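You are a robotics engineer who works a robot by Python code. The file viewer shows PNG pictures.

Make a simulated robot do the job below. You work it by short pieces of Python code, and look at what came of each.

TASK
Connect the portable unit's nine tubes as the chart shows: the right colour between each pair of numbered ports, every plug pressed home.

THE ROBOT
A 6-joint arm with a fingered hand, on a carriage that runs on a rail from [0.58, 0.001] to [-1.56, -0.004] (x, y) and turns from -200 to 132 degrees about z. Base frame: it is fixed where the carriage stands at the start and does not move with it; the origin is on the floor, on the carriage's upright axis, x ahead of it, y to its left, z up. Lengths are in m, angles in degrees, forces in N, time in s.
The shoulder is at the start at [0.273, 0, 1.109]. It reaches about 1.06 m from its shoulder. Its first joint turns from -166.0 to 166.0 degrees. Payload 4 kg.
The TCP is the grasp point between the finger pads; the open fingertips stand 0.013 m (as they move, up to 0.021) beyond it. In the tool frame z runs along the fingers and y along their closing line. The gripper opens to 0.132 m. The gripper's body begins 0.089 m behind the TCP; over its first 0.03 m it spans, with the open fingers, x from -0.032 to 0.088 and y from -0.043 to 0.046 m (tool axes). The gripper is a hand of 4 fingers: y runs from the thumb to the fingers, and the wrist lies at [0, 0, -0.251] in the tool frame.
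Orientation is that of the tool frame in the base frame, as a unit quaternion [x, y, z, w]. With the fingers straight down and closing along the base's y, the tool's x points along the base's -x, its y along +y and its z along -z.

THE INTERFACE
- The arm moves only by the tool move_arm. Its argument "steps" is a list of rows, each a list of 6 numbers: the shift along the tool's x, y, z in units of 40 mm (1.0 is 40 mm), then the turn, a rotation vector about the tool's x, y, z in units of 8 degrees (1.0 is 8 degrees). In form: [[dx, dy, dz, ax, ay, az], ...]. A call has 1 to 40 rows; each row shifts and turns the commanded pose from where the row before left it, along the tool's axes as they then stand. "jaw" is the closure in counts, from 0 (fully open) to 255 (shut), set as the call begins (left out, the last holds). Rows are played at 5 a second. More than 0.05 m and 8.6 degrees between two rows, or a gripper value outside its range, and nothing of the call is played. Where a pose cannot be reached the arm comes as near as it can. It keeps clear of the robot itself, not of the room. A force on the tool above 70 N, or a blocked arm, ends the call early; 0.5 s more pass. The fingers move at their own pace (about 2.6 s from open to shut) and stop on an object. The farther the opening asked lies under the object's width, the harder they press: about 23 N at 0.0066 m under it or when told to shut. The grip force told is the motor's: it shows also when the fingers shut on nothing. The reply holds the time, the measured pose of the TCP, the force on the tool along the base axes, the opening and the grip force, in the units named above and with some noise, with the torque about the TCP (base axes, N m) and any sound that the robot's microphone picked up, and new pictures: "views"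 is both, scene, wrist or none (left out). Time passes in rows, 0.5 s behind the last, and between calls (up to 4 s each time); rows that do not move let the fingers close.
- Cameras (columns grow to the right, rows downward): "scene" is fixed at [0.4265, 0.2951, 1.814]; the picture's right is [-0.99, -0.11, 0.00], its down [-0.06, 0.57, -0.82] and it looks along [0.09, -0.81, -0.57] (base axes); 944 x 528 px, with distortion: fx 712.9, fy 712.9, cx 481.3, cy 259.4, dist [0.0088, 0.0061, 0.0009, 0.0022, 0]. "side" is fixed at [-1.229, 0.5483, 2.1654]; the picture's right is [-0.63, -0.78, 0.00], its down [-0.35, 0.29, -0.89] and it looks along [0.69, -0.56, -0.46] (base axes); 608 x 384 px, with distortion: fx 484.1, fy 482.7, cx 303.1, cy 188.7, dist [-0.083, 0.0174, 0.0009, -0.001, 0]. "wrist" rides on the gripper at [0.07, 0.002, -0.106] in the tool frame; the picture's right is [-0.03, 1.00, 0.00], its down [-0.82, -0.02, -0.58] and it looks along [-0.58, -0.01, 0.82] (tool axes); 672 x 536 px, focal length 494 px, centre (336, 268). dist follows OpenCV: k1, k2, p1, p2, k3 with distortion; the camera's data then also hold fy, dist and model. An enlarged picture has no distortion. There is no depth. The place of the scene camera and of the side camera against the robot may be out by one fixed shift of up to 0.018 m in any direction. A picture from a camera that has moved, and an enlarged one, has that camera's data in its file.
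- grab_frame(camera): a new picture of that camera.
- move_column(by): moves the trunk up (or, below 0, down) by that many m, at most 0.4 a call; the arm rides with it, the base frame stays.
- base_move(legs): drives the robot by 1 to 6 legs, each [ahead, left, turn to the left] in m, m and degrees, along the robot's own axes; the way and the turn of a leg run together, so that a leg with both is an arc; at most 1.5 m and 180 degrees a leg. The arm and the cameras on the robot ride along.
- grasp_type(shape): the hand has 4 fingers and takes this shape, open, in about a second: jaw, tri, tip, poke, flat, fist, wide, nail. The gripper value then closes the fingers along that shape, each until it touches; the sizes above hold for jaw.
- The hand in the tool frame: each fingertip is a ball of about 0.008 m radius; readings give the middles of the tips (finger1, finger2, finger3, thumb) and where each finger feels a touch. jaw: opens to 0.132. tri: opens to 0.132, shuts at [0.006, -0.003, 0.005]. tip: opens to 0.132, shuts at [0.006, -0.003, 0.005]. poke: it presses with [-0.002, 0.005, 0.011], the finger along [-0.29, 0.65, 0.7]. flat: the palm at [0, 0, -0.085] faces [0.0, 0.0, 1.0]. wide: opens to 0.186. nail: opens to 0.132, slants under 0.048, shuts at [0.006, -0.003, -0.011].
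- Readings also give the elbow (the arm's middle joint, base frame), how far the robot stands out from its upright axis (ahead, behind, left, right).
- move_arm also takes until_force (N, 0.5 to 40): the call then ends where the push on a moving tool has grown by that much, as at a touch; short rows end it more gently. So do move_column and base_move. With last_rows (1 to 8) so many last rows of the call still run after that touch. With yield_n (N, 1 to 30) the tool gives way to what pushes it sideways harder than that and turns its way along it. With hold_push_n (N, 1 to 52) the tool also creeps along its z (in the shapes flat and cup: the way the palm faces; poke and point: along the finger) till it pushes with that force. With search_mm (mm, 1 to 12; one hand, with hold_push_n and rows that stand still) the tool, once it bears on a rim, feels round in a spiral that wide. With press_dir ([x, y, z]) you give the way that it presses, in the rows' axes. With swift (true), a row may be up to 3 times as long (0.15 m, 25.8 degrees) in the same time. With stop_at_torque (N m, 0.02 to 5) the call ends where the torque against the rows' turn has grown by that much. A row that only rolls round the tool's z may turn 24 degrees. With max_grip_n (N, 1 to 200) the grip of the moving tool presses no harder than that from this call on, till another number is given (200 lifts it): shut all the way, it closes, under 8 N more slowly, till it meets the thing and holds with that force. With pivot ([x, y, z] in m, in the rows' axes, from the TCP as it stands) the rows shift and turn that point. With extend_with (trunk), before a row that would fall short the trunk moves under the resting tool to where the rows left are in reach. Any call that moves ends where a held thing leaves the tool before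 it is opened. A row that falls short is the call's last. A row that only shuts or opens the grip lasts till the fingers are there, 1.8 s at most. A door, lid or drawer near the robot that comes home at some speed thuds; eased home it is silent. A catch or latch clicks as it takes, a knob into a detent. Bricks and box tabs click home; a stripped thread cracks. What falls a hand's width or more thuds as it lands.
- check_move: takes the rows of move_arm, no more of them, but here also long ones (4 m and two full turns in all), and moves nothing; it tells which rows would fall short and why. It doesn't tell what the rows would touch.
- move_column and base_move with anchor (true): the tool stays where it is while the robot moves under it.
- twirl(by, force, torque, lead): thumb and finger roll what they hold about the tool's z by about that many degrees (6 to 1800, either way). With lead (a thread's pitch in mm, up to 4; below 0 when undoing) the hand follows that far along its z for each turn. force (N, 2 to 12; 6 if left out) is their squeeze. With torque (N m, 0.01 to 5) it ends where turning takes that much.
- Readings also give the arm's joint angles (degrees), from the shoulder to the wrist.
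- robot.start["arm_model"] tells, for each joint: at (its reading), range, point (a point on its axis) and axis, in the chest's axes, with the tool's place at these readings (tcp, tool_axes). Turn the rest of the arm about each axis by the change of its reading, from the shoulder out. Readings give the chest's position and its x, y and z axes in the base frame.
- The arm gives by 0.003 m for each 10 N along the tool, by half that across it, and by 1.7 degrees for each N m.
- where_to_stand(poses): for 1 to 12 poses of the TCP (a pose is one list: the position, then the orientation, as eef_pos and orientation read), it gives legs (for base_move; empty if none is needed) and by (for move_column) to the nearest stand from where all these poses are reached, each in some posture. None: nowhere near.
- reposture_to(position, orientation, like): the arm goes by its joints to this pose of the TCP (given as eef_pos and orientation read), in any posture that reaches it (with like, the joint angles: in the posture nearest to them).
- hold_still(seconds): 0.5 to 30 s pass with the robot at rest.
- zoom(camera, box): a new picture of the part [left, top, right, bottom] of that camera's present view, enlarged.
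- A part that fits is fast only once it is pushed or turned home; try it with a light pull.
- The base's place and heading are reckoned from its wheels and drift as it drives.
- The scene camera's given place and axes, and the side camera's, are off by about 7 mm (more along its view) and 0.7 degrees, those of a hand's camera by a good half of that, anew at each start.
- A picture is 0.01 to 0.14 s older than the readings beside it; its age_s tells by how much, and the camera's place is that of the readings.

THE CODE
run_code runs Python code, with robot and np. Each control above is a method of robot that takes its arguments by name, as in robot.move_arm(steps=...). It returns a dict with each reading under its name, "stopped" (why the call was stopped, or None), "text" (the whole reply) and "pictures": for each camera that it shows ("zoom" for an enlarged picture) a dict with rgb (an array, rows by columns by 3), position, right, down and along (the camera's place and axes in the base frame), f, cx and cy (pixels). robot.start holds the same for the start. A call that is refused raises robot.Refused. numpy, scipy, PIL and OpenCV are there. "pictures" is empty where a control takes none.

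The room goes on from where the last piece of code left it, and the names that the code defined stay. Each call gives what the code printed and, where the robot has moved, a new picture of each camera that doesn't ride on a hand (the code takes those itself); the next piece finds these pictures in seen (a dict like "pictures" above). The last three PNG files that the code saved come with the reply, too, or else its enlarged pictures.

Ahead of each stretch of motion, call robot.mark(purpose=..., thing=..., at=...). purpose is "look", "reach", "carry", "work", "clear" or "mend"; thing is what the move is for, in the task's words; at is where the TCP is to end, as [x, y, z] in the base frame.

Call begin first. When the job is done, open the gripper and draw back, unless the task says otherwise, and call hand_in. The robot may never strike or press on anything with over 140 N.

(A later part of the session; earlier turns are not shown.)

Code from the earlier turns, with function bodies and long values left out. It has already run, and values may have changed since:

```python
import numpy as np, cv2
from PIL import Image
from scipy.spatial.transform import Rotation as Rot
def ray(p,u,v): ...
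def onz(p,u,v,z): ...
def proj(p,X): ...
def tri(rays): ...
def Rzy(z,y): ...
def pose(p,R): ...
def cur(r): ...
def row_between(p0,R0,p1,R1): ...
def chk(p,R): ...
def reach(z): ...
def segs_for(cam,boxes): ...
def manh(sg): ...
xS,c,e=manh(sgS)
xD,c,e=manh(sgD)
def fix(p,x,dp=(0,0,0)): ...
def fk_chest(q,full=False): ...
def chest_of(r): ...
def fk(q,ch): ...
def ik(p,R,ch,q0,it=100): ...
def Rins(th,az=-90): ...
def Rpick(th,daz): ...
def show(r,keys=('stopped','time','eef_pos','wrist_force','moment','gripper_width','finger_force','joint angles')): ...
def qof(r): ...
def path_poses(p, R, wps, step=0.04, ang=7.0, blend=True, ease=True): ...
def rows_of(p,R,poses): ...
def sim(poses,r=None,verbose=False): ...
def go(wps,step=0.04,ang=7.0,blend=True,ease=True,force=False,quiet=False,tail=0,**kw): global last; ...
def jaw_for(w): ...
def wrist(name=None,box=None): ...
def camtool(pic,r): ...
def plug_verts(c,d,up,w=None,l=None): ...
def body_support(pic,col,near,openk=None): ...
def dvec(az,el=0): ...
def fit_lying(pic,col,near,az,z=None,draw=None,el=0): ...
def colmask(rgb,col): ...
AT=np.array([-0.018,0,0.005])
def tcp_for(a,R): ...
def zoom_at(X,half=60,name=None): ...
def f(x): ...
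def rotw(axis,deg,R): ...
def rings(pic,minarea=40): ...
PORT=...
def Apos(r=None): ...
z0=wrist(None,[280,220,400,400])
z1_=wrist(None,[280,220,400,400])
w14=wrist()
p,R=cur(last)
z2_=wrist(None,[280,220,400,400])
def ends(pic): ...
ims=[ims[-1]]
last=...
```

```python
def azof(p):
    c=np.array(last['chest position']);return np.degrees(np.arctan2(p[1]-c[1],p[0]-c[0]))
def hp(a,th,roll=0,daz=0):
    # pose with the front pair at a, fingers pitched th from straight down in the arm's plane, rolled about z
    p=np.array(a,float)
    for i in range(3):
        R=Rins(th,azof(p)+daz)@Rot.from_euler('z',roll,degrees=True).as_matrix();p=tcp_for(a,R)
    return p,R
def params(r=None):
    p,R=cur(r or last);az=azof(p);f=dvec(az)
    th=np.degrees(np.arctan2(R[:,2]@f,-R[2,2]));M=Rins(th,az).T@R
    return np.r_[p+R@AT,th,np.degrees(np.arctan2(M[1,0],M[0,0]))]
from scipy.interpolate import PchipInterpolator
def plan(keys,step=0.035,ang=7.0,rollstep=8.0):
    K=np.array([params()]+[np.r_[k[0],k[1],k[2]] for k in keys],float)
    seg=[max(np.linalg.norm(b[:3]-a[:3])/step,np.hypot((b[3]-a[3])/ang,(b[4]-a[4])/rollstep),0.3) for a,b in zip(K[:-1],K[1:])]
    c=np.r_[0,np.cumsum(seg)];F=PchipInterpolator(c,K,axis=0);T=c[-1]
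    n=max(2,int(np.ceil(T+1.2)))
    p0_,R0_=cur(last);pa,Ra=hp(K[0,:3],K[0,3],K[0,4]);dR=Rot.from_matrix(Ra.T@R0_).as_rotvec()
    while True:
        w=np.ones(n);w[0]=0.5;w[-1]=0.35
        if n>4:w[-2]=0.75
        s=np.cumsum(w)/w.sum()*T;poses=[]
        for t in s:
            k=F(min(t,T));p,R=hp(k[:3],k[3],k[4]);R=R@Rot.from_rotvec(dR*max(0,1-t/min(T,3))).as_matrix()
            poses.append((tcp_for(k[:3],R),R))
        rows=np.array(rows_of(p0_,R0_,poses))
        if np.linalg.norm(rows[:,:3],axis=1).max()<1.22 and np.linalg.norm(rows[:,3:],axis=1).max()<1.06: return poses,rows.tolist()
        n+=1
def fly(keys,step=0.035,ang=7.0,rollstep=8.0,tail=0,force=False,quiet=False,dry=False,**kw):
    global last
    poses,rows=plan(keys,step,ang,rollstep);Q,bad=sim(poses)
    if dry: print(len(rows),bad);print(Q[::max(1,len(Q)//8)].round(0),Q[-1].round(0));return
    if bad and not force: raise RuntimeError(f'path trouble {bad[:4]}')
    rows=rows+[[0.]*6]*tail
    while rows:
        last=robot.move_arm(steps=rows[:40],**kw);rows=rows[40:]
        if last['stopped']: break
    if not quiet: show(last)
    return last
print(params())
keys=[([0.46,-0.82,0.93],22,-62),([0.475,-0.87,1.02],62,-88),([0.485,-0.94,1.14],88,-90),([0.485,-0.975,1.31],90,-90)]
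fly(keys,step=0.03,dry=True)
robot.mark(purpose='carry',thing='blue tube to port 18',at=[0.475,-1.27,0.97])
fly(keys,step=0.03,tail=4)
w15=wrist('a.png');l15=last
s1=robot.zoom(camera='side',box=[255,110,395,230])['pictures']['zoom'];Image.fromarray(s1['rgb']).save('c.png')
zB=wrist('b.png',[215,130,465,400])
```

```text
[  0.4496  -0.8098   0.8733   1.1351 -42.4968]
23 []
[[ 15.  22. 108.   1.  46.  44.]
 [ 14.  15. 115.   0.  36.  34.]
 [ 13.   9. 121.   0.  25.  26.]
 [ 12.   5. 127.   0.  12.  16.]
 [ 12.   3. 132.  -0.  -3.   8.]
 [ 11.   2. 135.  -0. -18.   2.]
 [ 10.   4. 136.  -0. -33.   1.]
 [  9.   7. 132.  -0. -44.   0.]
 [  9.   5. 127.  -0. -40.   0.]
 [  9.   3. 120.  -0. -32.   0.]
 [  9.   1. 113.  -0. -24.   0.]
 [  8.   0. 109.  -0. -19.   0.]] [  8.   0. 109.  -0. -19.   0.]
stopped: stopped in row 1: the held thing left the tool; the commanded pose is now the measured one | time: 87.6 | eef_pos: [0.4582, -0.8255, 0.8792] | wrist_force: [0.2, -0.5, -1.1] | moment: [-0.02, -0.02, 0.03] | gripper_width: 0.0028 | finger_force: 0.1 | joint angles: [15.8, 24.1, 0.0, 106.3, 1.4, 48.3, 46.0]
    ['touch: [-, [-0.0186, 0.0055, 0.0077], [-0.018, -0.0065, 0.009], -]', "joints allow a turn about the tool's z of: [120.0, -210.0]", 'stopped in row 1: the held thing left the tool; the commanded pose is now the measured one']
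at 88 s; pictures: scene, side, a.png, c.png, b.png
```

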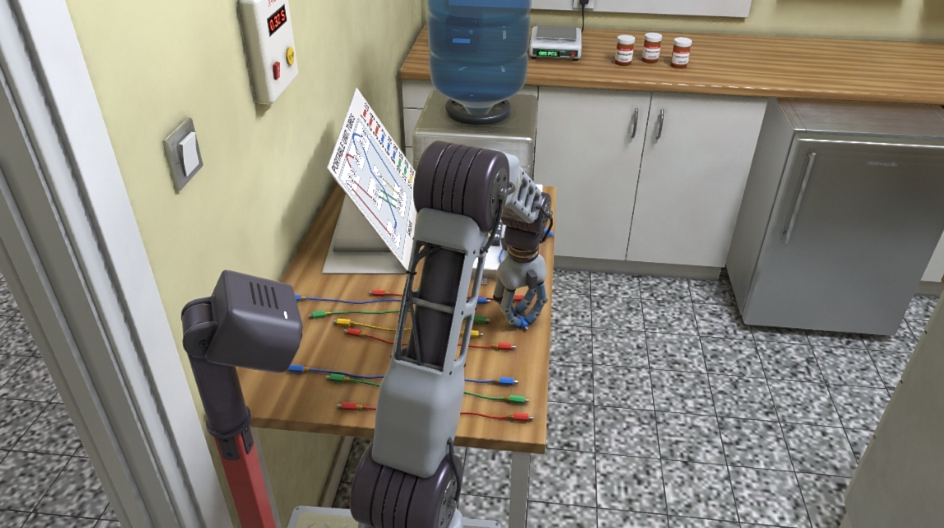

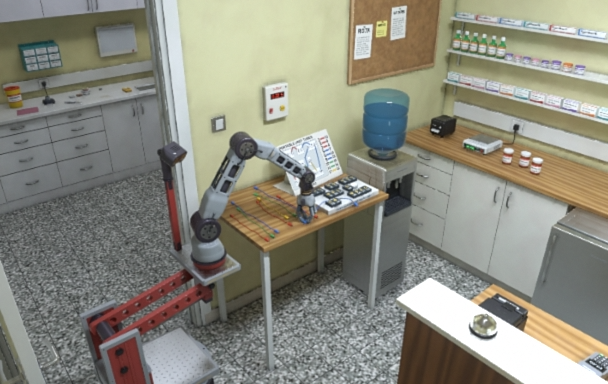

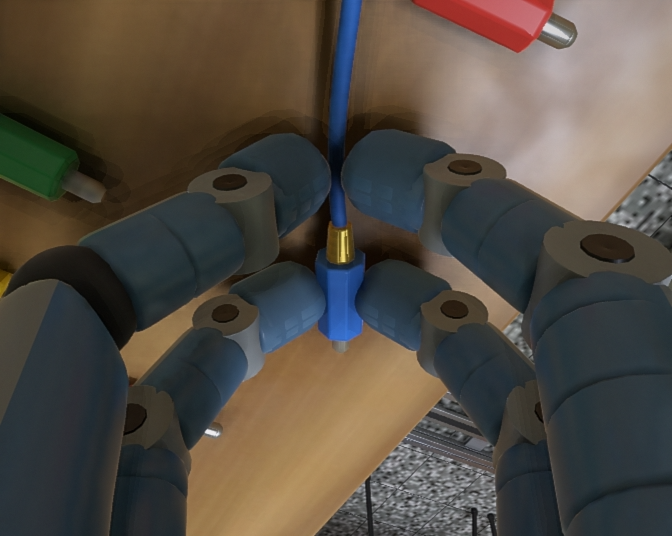

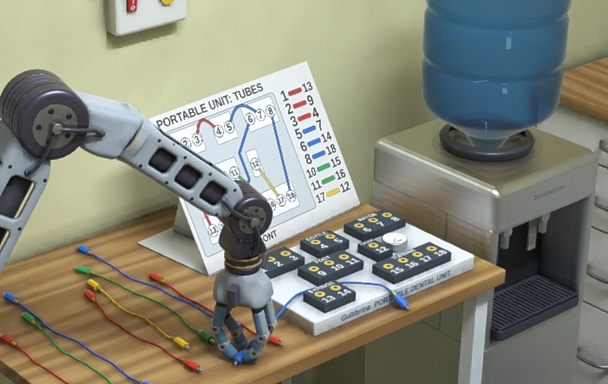

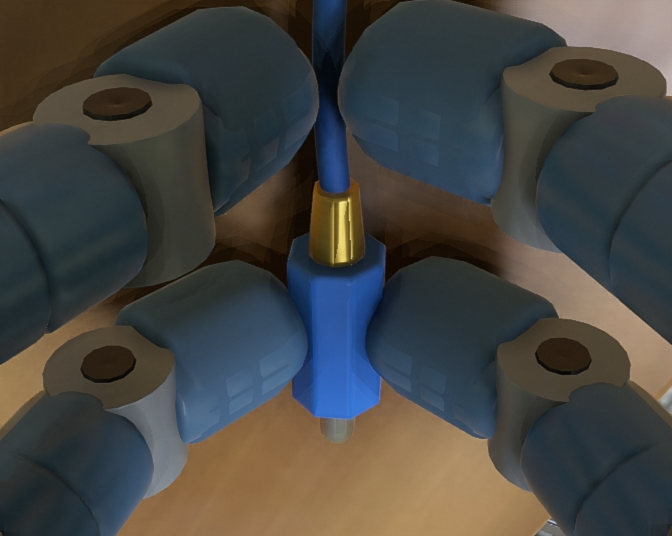

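```python
robot.mark(purpose='mend',thing='blue tube plug, deeper grip',at=list(last['eef_pos']))
p,R=cur(last)
go([(p-[0,0,0.002],R)],quiet=True,tail=1,jaw=jaw_for(0.026))
p,R=cur(last)
go([(p+[0,0,0.024],R)],quiet=True)
last=robot.grasp_type(shape='nail')
last=robot.move_arm(steps=[[0]*6],jaw=jaw_for(0.024));show(last);print(last['fingertips'])
AT=np.array([-0.018,0,-0.0105])
w16=wrist('a.png');l16=last
z=zoom_at(np.array([0.448,-0.81,0.8675]),70,'b.png');print(Apos())
```

```text
stopped: None | time: 93.2 | eef_pos: [0.4576, -0.8258, 0.9008] | wrist_force: [0.4, -0.9, -0.4] | moment: [-0.04, 0.04, 0.01] | gripper_width: 0.0229 | finger_force: 0.1 | joint angles: [15.8, 22.5, 0.0, 105.0, 1.4, 51.3, 46.0]
    ['mean force: [-0.17, -0.2, -0.05]', "joints allow a turn about the tool's z of: [120.0, -210.0]"]
[[0.0185, 0.0193, -0.0103], [-0.0178, 0.0194, -0.0112], [-0.0181, -0.0187, -0.0115], [0.0176, -0.0201, -0.0107]]
[ 0.4488 -0.8098  0.9108]
at 93 s; pictures: scene, side, a.png, b.png
```

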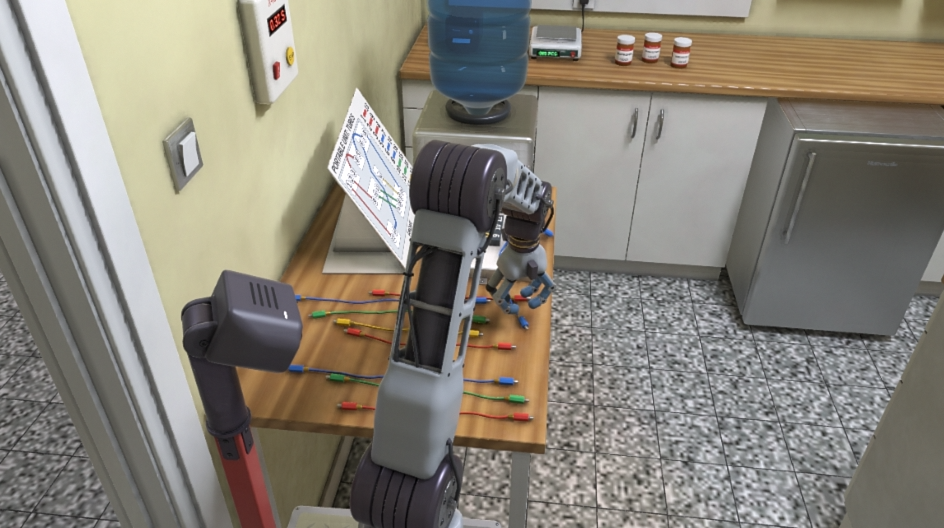

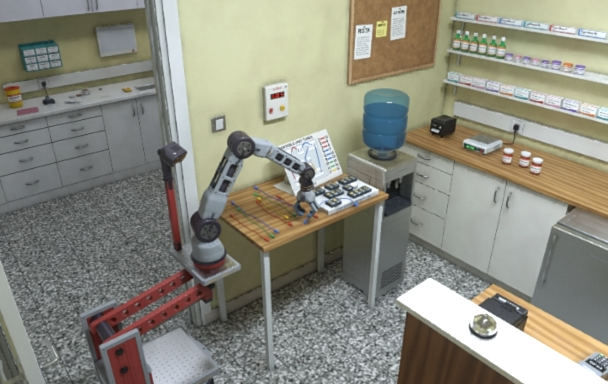

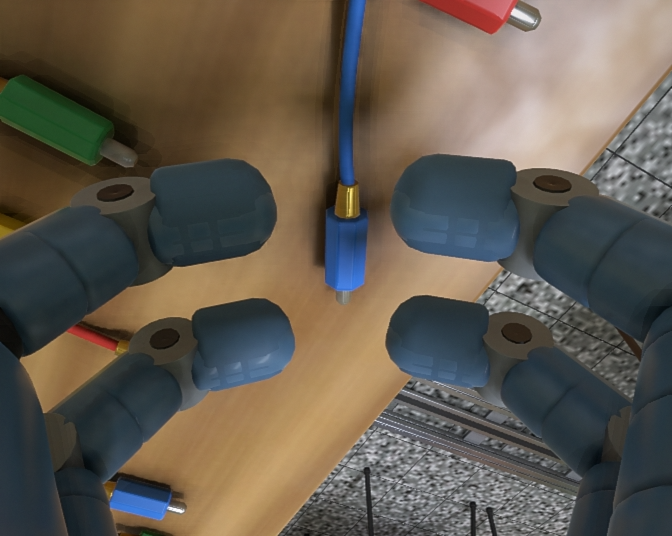

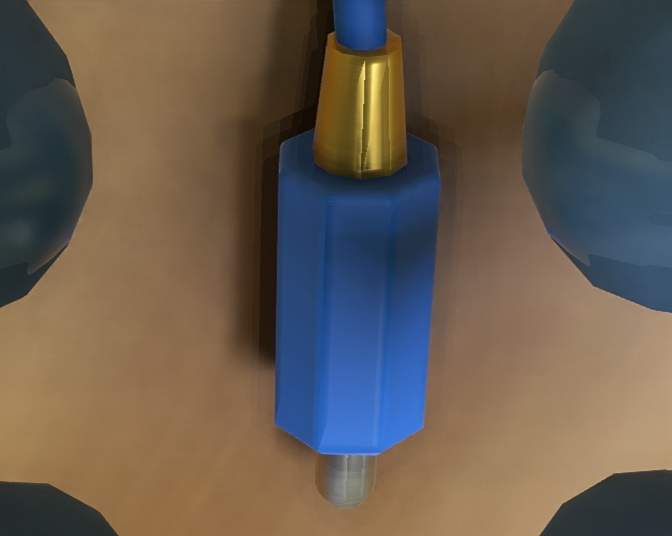

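```python
c,az,e=fit_lying(z,'b',[0.448,-0.81,0.8675],119,z=0.8675,draw='c.png');print(c,az,e)
Rg=Rpick(90.5,az);a=c-dvec(az)*0.004
go([(tcp_for([a[0],a[1],0.876],Rg),Rg)],step=0.015,quiet=True)
go([(tcp_for([a[0],a[1],0.862],Rg),Rg)],step=0.002,ease=False,until_force=4);print(Apos(),last['fingertips'])
BX=[275,245,405,440]
z0=wrist(None,BX)
last=robot.move_arm(steps=[[0]*6]*4,jaw=243,hold_push_n=3);show(last);print(Apos(),last['fingertips'])
z1_=wrist(None,BX)
last=robot.move_arm(steps=[[0,0,-0.1,0,0,0]]*2+[[0]*6]*2);show(last);print(Apos(),last['fingertips'])
z2_=wrist(None,BX)
Image.fromarray(np.concatenate([q['rgb'][:,150:520] for q in(z0,z1_,z2_)],1)).save('a.png')
w17=wrist('b.png')
```

```text
[ 0.4451 -0.8073  0.8675] 115.68200908247144 9.792004362812555
stopped: stopped in row 6: the force on the tool changed by as much as was asked; the commanded pose now lies on the row's line, as far along as the tool got | time: 96.2 | eef_pos: [0.4571, -0.8287, 0.8577] | wrist_force: [0.4, 0.3, 1.1] | moment: [0.01, 0.03, 0.0] | gripper_width: 0.0235 | finger_force: 0.1 | joint angles: [15.8, 26.4, 0.0, 106.2, 0.6, 47.0, 49.7]
    ['touch: [-, [-0.021, 0.0166, -0.0024], -, -]', "joints allow a turn about the tool's z of: [120.0, -220.0]", "stopped in row 6: the force on the tool changed by as much as was asked; the commanded pose now lies on the row's line, as far along as the tool got"]
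[ 0.4492 -0.8124  0.868 ] [[0.0185, 0.0193, -0.0103], [-0.0182, 0.0193, -0.0107], [-0.0181, -0.0188, -0.0112], [0.0173, -0.0183, -0.0111]]
stopped: None | time: 98.9 | eef_pos: [0.4571, -0.8287, 0.8581] | wrist_force: [0.5, -0.6, 3.7] | moment: [0.06, 0.04, 0.0] | gripper_width: 0.0057 | finger_force: 0.5 | joint angles: [15.8, 26.4, 0.0, 106.1, 0.6, 47.1, 49.7]
    ['mean force: [0.08, -0.29, 4.82]', 'touch: [-, [-0.0184, 0.0077, -0.0088], [-0.0181, -0.0077, -0.0081], -]', "joints allow a turn about the tool's z of: [120.0, -220.0]"]
[ 0.4492 -0.8124  0.8684] [[0.0177, 0.0077, -0.0103], [-0.0175, 0.0114, -0.0094], [-0.0179, -0.0117, -0.0107], [0.0186, -0.0101, -0.0124]]
stopped: stopped in row 1: the held thing left the tool; the commanded pose is now the measured one | time: 99.6 | eef_pos: [0.4548, -0.829, 0.858] | wrist_force: [-0.6, 0.1, 0.6] | moment: [0.05, 0.03, -0.03] | gripper_width: 0.0061 | finger_force: 0.0 | joint angles: [15.8, 26.4, 0.0, 106.2, 0.7, 47.1, 49.7]
    ['touch: [-, [-0.0182, 0.0083, -0.0086], [-0.0183, -0.0074, -0.0093], -]', "joints allow a turn about the tool's z of: [120.0, -220.0]", 'stopped in row 1: the held thing left the tool; the commanded pose is now the measured one']
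[ 0.4469 -0.8127  0.8683] [[0.0184, 0.0114, -0.0101], [-0.0172, 0.0129, -0.011], [-0.0182, -0.013, -0.0106], [0.0173, -0.0115, -0.0118]]
at 100 s; pictures: scene, side, c.png, a.png, b.png
```

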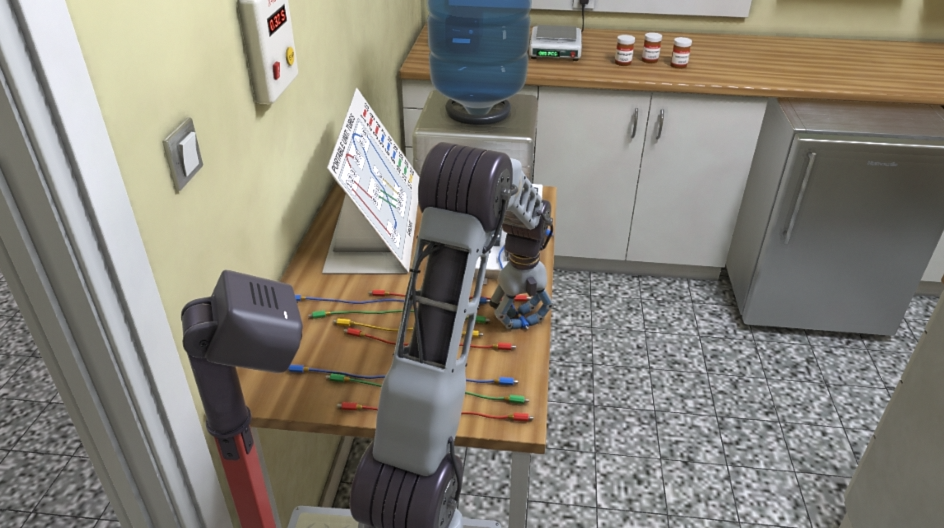

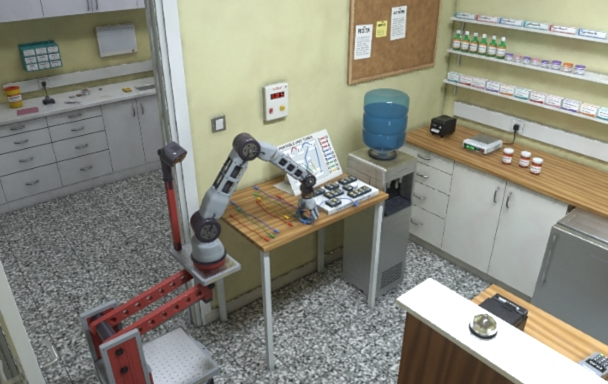

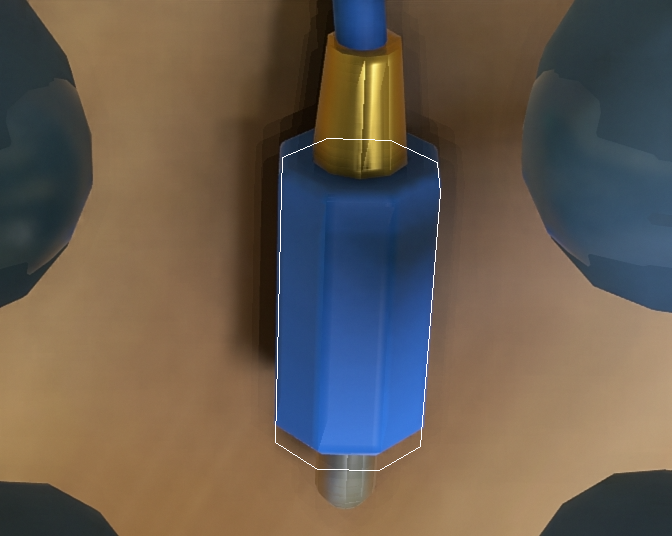

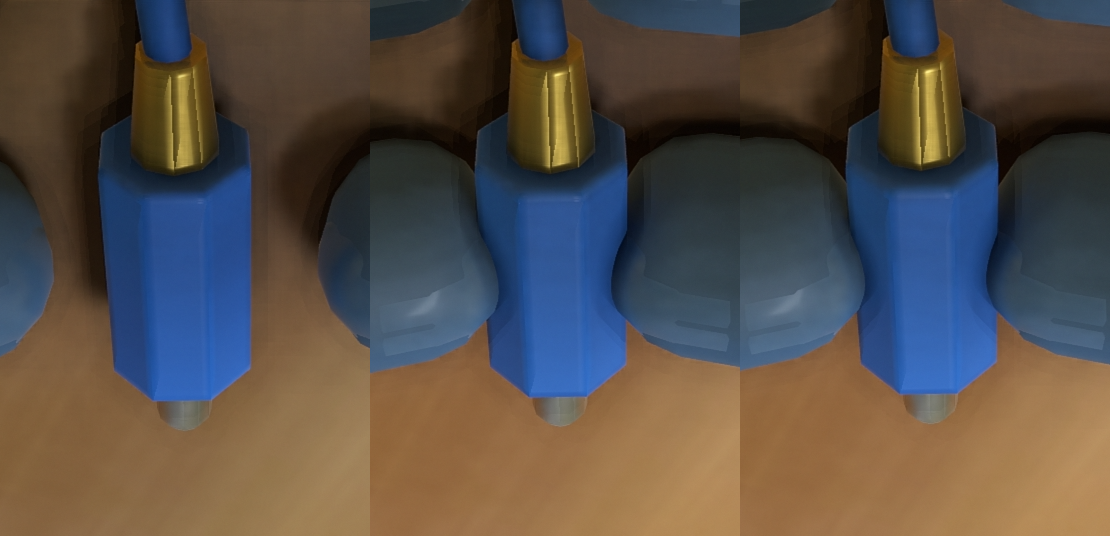

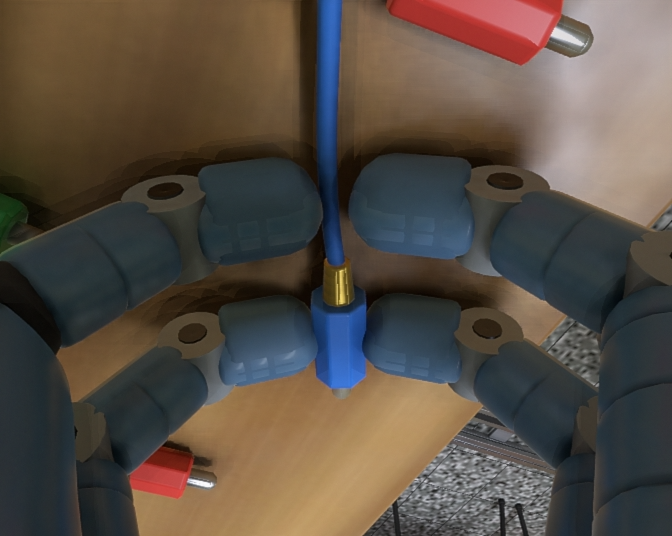

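```python
def touch(r=None): return [l for l in (r or last)['text'].split('\n') if l.startswith('touch')]
p,R=cur(last)
go([(p+[0,0,0.012],R)],step=0.006,tail=3);print(Apos(),last['fingertips'])
ims=[z2_,wrist(None,BX)]
for i in range(2):
    last=robot.hold_still(seconds=1.5);ims.append(wrist(None,BX));print(last['time'],last['finger_force'],touch(),last['fingertips'])
Image.fromarray(np.concatenate([q['rgb'][:,200:480] for q in ims],1)).save('a.png')
s1=robot.zoom(camera='side',box=[283,205,313,227])['pictures']['zoom'];Image.fromarray(s1['rgb']).save('c.png')
s1=robot.zoom(camera='scene',box=[495,300,555,340])['pictures']['zoom'];Image.fromarray(s1['rgb']).save('b.png')
```

```text
stopped: None | time: 101.3 | eef_pos: [0.4544, -0.8273, 0.8688] | wrist_force: [0.0, -0.4, 1.8] | moment: [0.0, 0.0, 0.0] | gripper_width: 0.0061 | finger_force: 0.0 | joint angles: [15.8, 25.4, 0.0, 105.7, 0.7, 48.5, 49.6]
    ['mean force: [-0.02, 0.24, -0.16]', 'touch: [-, [-0.0173, 0.0057, -0.0095], [-0.0169, -0.0064, -0.01], -]', "joints allow a turn about the tool's z of: [120.0, -220.0]"]
[ 0.4465 -0.811   0.8791] [[0.0184, 0.0114, -0.0101], [-0.0175, 0.0115, -0.0099], [-0.0181, -0.0116, -0.0093], [0.0173, -0.0115, -0.0118]]
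103.1 0.1 ['touch: [-, [-0.0181, 0.0061, -0.0108], [-0.018, -0.0068, -0.0106], -]'] [[0.0184, 0.0114, -0.0101], [-0.0175, 0.0117, -0.0108], [-0.0179, -0.0115, -0.0111], [0.0173, -0.0115, -0.0118]]
105.1 0.0 ['touch: [-, [-0.0181, 0.006, -0.0109], [-0.0179, -0.0059, -0.0101], -]'] [[0.0184, 0.0114, -0.0101], [-0.0175, 0.0117, -0.0108], [-0.0182, -0.0118, -0.0098], [0.0173, -0.0115, -0.0118]]
at 105 s; pictures: scene, side, a.png, c.png, b.png
```

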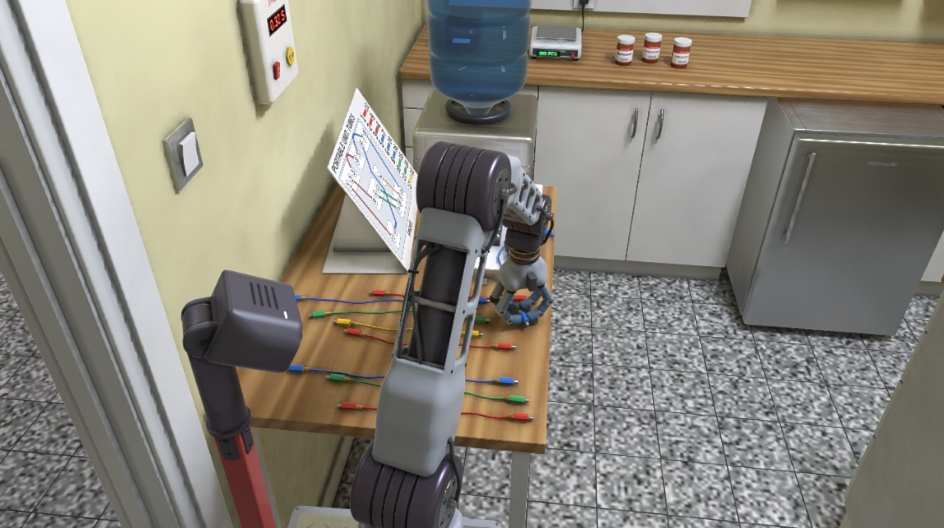

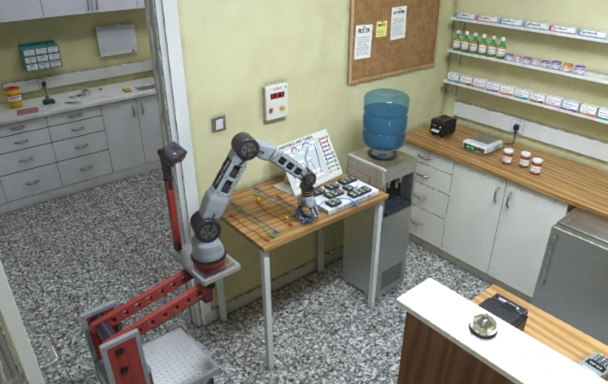

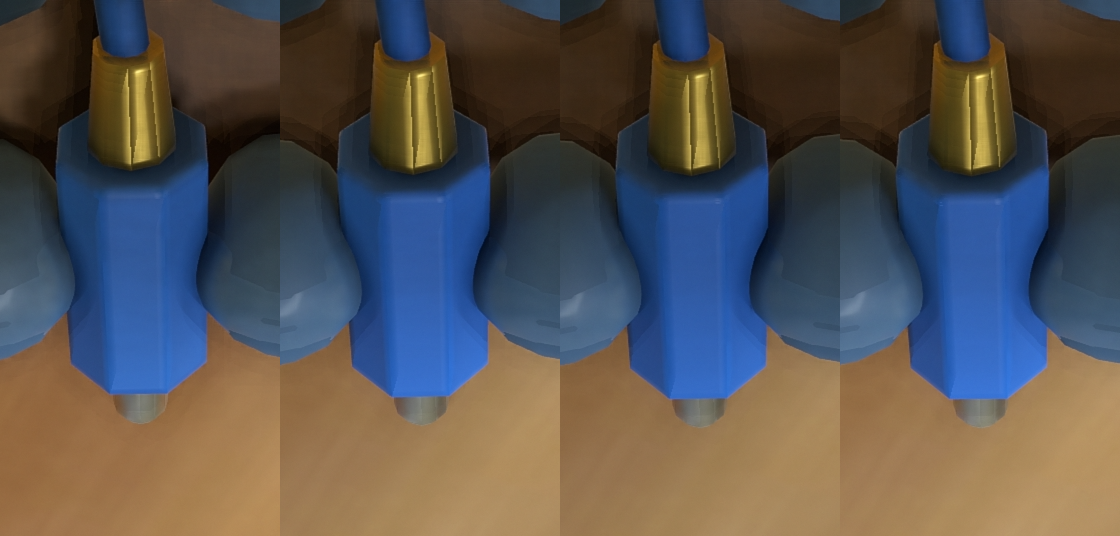

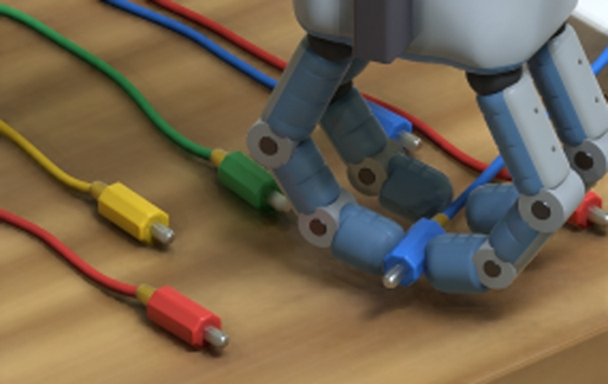

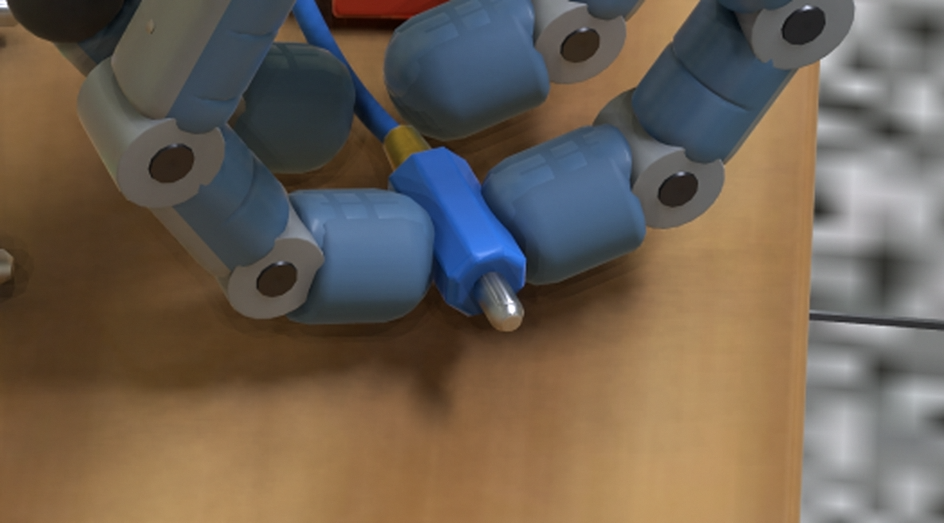

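```python
ims=[ims[-1]]
last=robot.move_arm(steps=[[0]*6]*2,jaw=255);show(last);print(last['fingertips']);ims.append(wrist(None,BX))
for i in range(2):
    last=robot.hold_still(seconds=1.5);ims.append(wrist(None,BX));print(last['time'],last['stopped'],last['finger_force'],touch(),last['fingertips'])
Image.fromarray(np.concatenate([q['rgb'][:,200:480] for q in ims],1)).save('a.png')
zB=wrist('b.png',[215,140,465,420])
s1=robot.zoom(camera='scene',box=[495,300,555,340])['pictures']['zoom'];Image.fromarray(s1['rgb']).save('c.png')
```

```text
stopped: None | time: 106.4 | eef_pos: [0.4545, -0.8273, 0.8688] | wrist_force: [-0.8, 0.5, 0.7] | moment: [-0.02, 0.02, -0.01] | gripper_width: 0.0001 | finger_force: 22.5 | joint angles: [15.8, 25.4, 0.0, 105.7, 0.7, 48.5, 49.6]
    ['mean force: [0.0, 0.02, -0.11]', 'touch: [-, [-0.0174, 0.0067, -0.0122], [-0.0182, -0.0057, -0.0103], -]', "joints allow a turn about the tool's z of: [120.0, -220.0]"]
[[0.0178, 0.0073, -0.0096], [-0.0181, 0.011, -0.0117], [-0.0182, -0.0104, -0.0104], [0.0185, -0.0058, -0.0099]]
108.0 None 23.3 ['touch: [-, [-0.0183, 0.0075, -0.0111], [-0.018, -0.0058, -0.0108], -]'] [[0.0178, 0.0073, -0.0096], [-0.0181, 0.011, -0.0117], [-0.0182, -0.0104, -0.0104], [0.0185, -0.0058, -0.0099]]
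109.5 None 22.8 ['touch: [-, [-0.0184, 0.0081, -0.0109], [-0.0181, -0.006, -0.0103], -]'] [[0.0178, 0.0073, -0.0096], [-0.0181, 0.011, -0.0117], [-0.0182, -0.0104, -0.0104], [0.0185, -0.0058, -0.0099]]
at 109 s; pictures: scene, side, a.png, b.png, c.png
```

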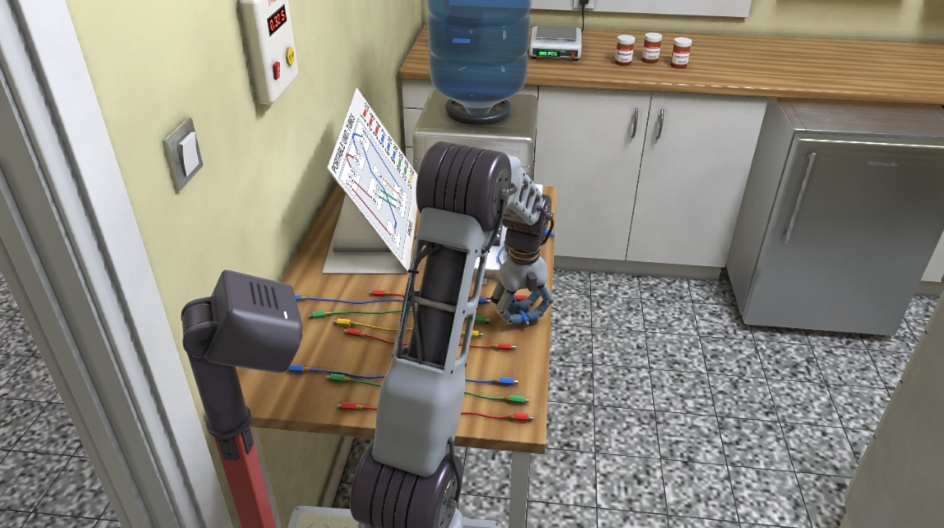

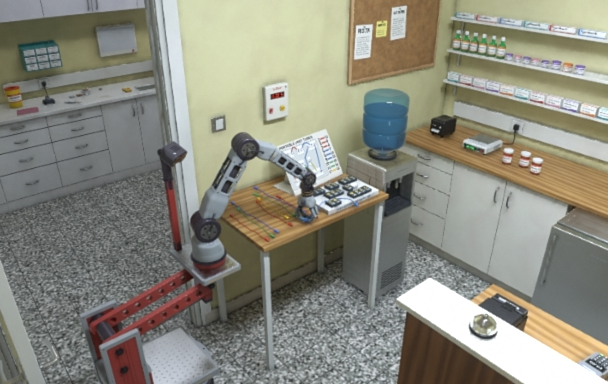

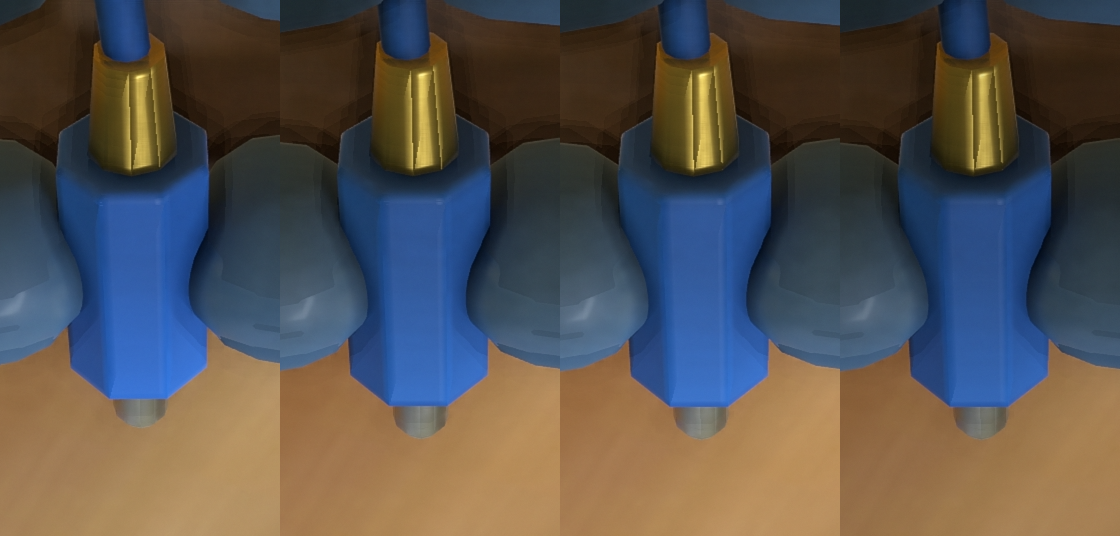

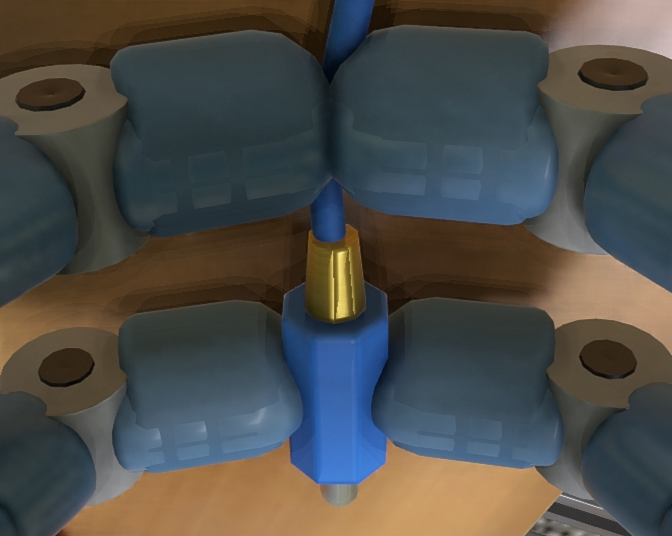

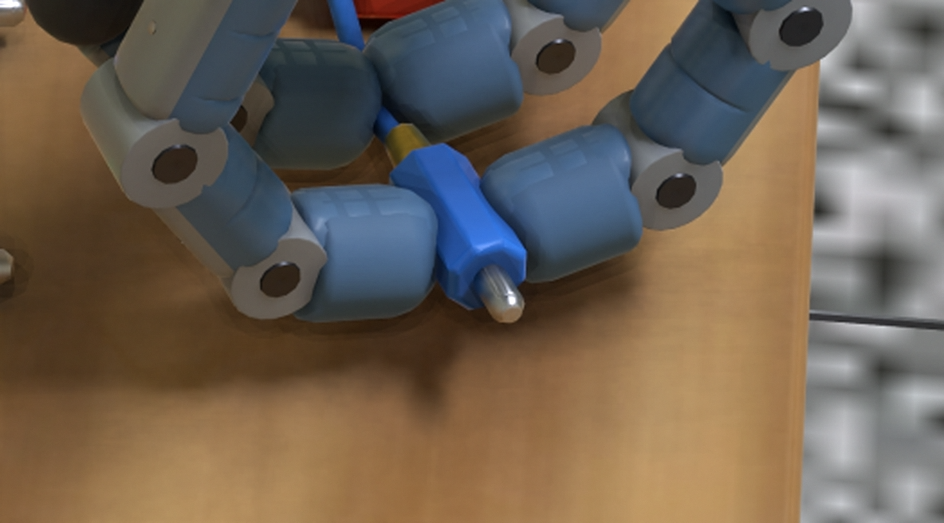

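```python
keys=[([0.46,-0.82,0.94],22,-62),([0.475,-0.87,1.03],62,-88),([0.485,-0.94,1.15],88,-90),([0.485,-0.975,1.31],90,-90)]
robot.mark(purpose='carry',thing='blue tube to port 18',at=[0.475,-1.28,0.95])
fly(keys,step=0.03,tail=4)
w15=wrist('a.png');l15=last
s1=robot.zoom(camera='side',box=[255,110,395,230])['pictures']['zoom'];Image.fromarray(s1['rgb']).save('c.png')
zB=wrist('b.png',[215,140,465,420])
```

```text
stopped: None | time: 114.9 | eef_pos: [0.5012, -0.9892, 1.3098] | wrist_force: [-0.5, 0.0, -0.1] | moment: [0.0, 0.04, 0.01] | gripper_width: 0.0001 | finger_force: 23.1 | joint angles: [8.5, 2.7, 0.0, 105.9, 0.3, -18.1, -0.2]
    ['mean force: [-0.15, 0.29, -0.2]', 'touch: [-, [-0.0179, 0.0065, -0.0104], [-0.0177, -0.0063, -0.0108], -]', "joints allow a turn about the tool's z of: [170.0, -170.0]"]
at 117 s; pictures: scene, side, a.png, c.png, b.png
```

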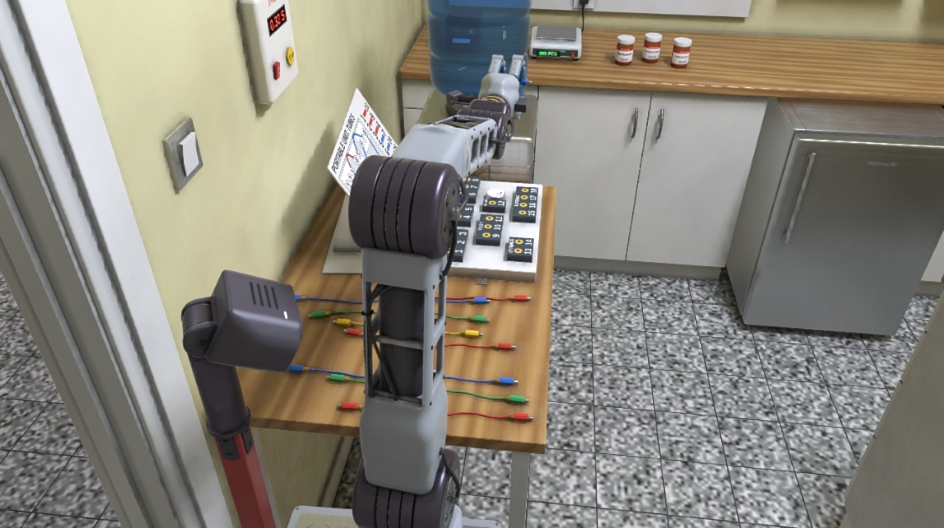

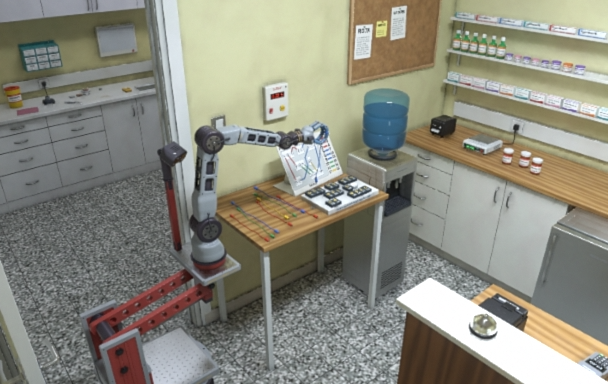

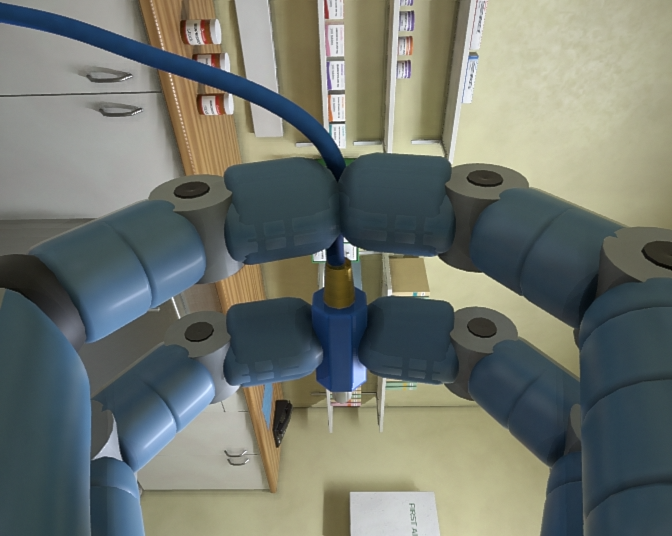

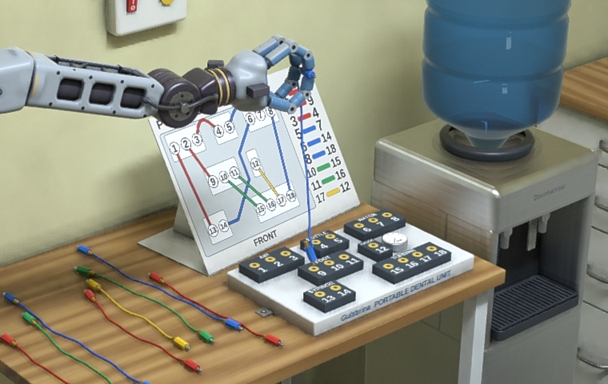

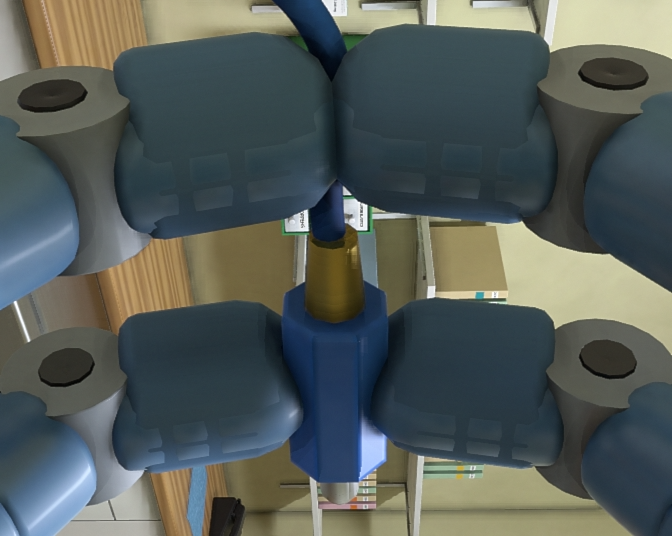

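```python
SH=np.array([-0.003,0.016,0.003])
def sidez(box,name=None):
    p=robot.zoom(camera='side',box=box)['pictures']['zoom']
    if name: Image.fromarray(p['rgb']).save(name)
    return fix(p,xD,SH)
def scenez(box,name=None):
    p=robot.zoom(camera='scene',box=box)['pictures']['zoom']
    if name: Image.fromarray(p['rgb']).save(name)
    return fix(p,xS,SH)
s1=sidez([300,160,360,205],'a.png')
s2=sidez([295,115,345,160],'b.png')
print(proj(s2,Apos()))
for k in (1,9,13,18,8): print(k,proj(s1,[PORT[k][0]-0.006,PORT[k][1]+0.012,0.905]))
s3=scenez([440,170,520,280],'c.png')
```

```text
[[354.4161 154.1355]]
1 [[126.2455 283.4641]]
9 [[284.3129 293.2327]]
13 [[300.1218 361.6873]]
18 [[599.0416 239.8611]]
8 [[478.7478 149.1319]]
at 122 s; pictures: a.png, b.png, c.png
```

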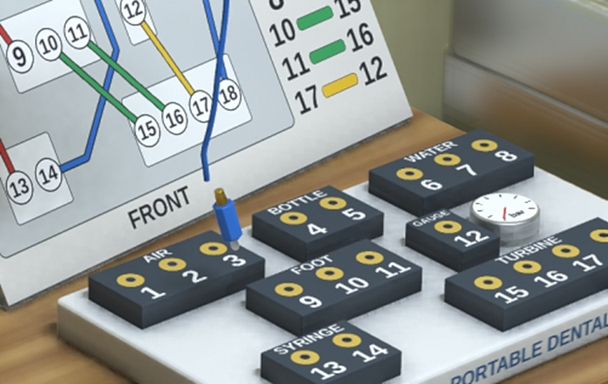

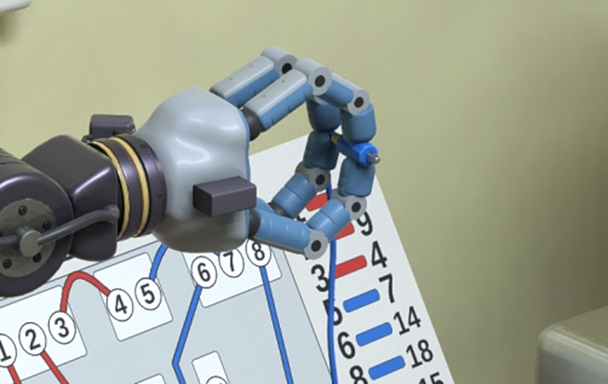

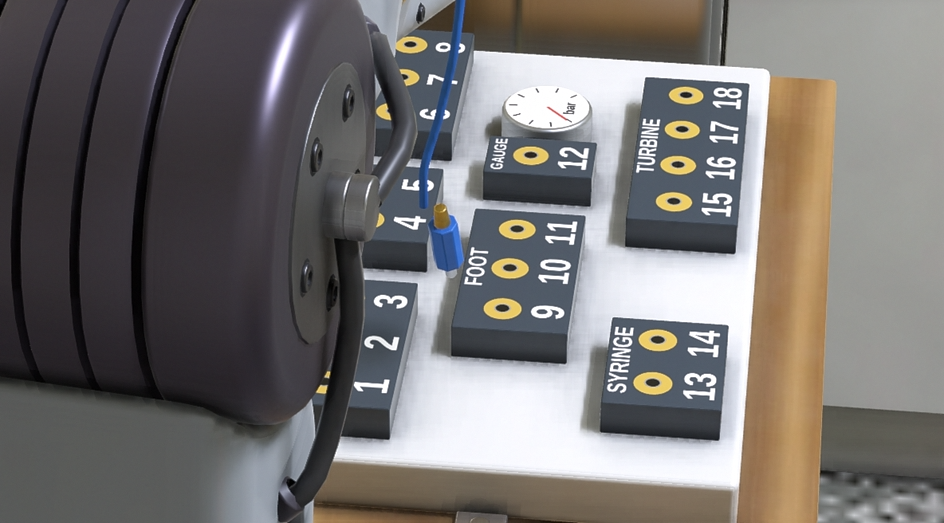

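```python
print(tri([ray(s1,235,249),ray(s3,452,280)]))
last=robot.hold_still(seconds=6)
ims=[]
for i in range(4):
    a=sidez([300,160,360,205]);b=scenez([440,170,520,280])
    ims.append(np.concatenate([a['rgb'][100:350,100:400],b['rgb'][130:380,330:630]],0))
Image.fromarray(np.concatenate(ims,1)).save('a.png');print(robot.hold_still(seconds=0.5)['time'])
```

```text
(array([ 0.5706, -1.0323,  0.9383]), [0.0003, 0.0003])
136.4
at 137 s; pictures: scene, side, a.png
```

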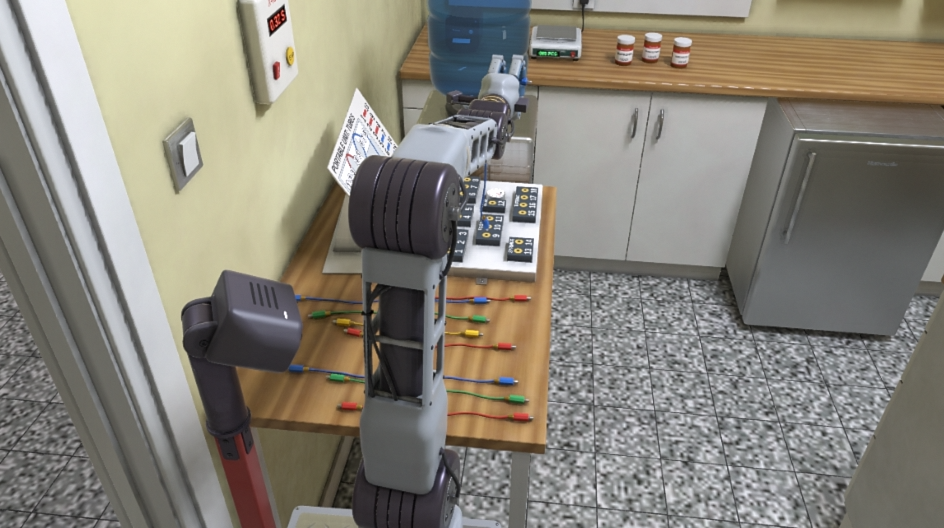

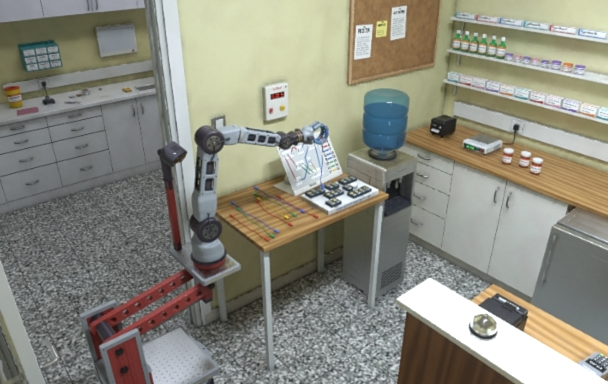

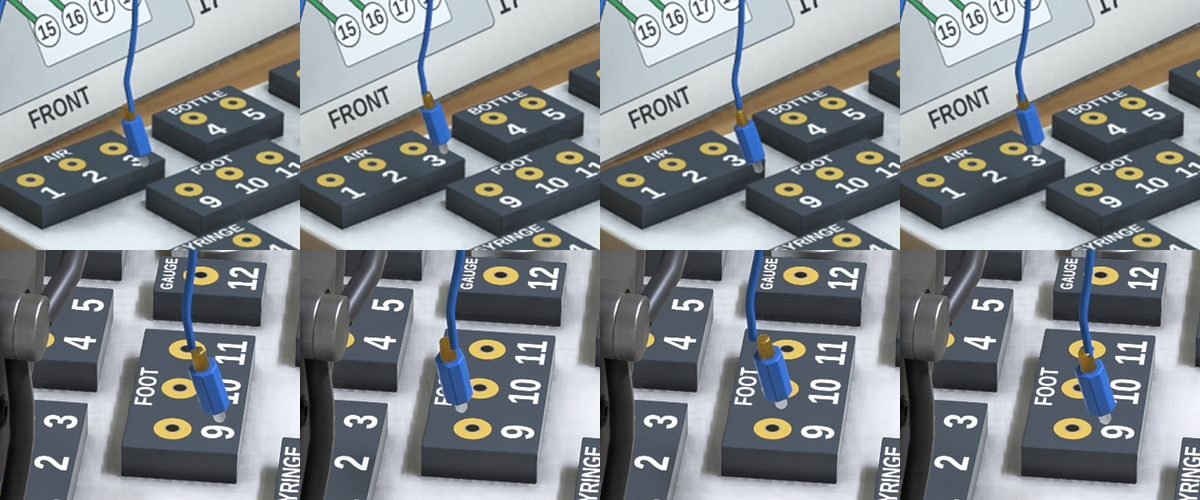

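```python
tipP2=tri([ray(a,247,260),ray(b,517,294)])[0];print(tipP2,Apos())
off=tipP2-Apos()
land=np.array([0.538,-0.972,0.888])
A0_=land-off;print('A at landing',A0_)
keys=[(A0_+[0,0,0.012],90,-90),(A0_+[0,-0.004,-0.006],90,-90),(A0_+[0,-0.05,-0.03],90,-90),([A0_[0],-1.08,1.17],88,-88),([0.475,-1.17,1.10],84,-75)]
fly(keys,step=0.018,dry=True)
fly(keys,step=0.018,tail=2)
sidez([290,130,390,215],'a.png');scenez([430,190,560,300],'b.png');w18=wrist('c.png');l18=last
```

```text
[ 0.5379 -1.0131  0.9476] [ 0.4847 -0.9766  1.3097]
A at landing [ 0.4848 -0.9355  1.2501]
21 []
[[  9.   1. 108.   0. -19.  -0.]
 [  9.  -1. 115.   0. -24.  -0.]
 [  9.   1. 119.  -0. -30.   0.]
 [  9.   6. 116.  -0. -32.   0.]
 [  8.  11. 112.  -0. -33.   0.]
 [  8.  15. 108.  -0. -32.   1.]
 [  8.  20. 103.  -0. -31.   2.]
 [  7.  25.  98.  -0. -30.   3.]
 [  7.  29.  94.  -0. -29.   7.]
 [  8.  34.  88.  -0. -27.  12.]
 [  8.  36.  85.  -0. -25.  15.]] [  8.  36.  85.  -0. -25.  15.]
stopped: None | time: 145.7 | eef_pos: [0.4913, -1.1839, 1.1046] | wrist_force: [-0.3, 0.1, -0.7] | moment: [-0.02, 0.01, 0.0] | gripper_width: 0.0001 | finger_force: 23.1 | joint angles: [7.6, 36.1, 0.0, 85.1, 0.4, -25.4, 14.3]
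    ['mean force: [-0.08, -0.14, -0.09]', 'touch: [-, [-0.0185, 0.0072, -0.0114], [-0.0179, -0.006, -0.0107], -]', "joints allow a turn about the tool's z of: [150.0, -180.0]"]
at 146 s; pictures: scene, side, a.png, b.png, c.png
```

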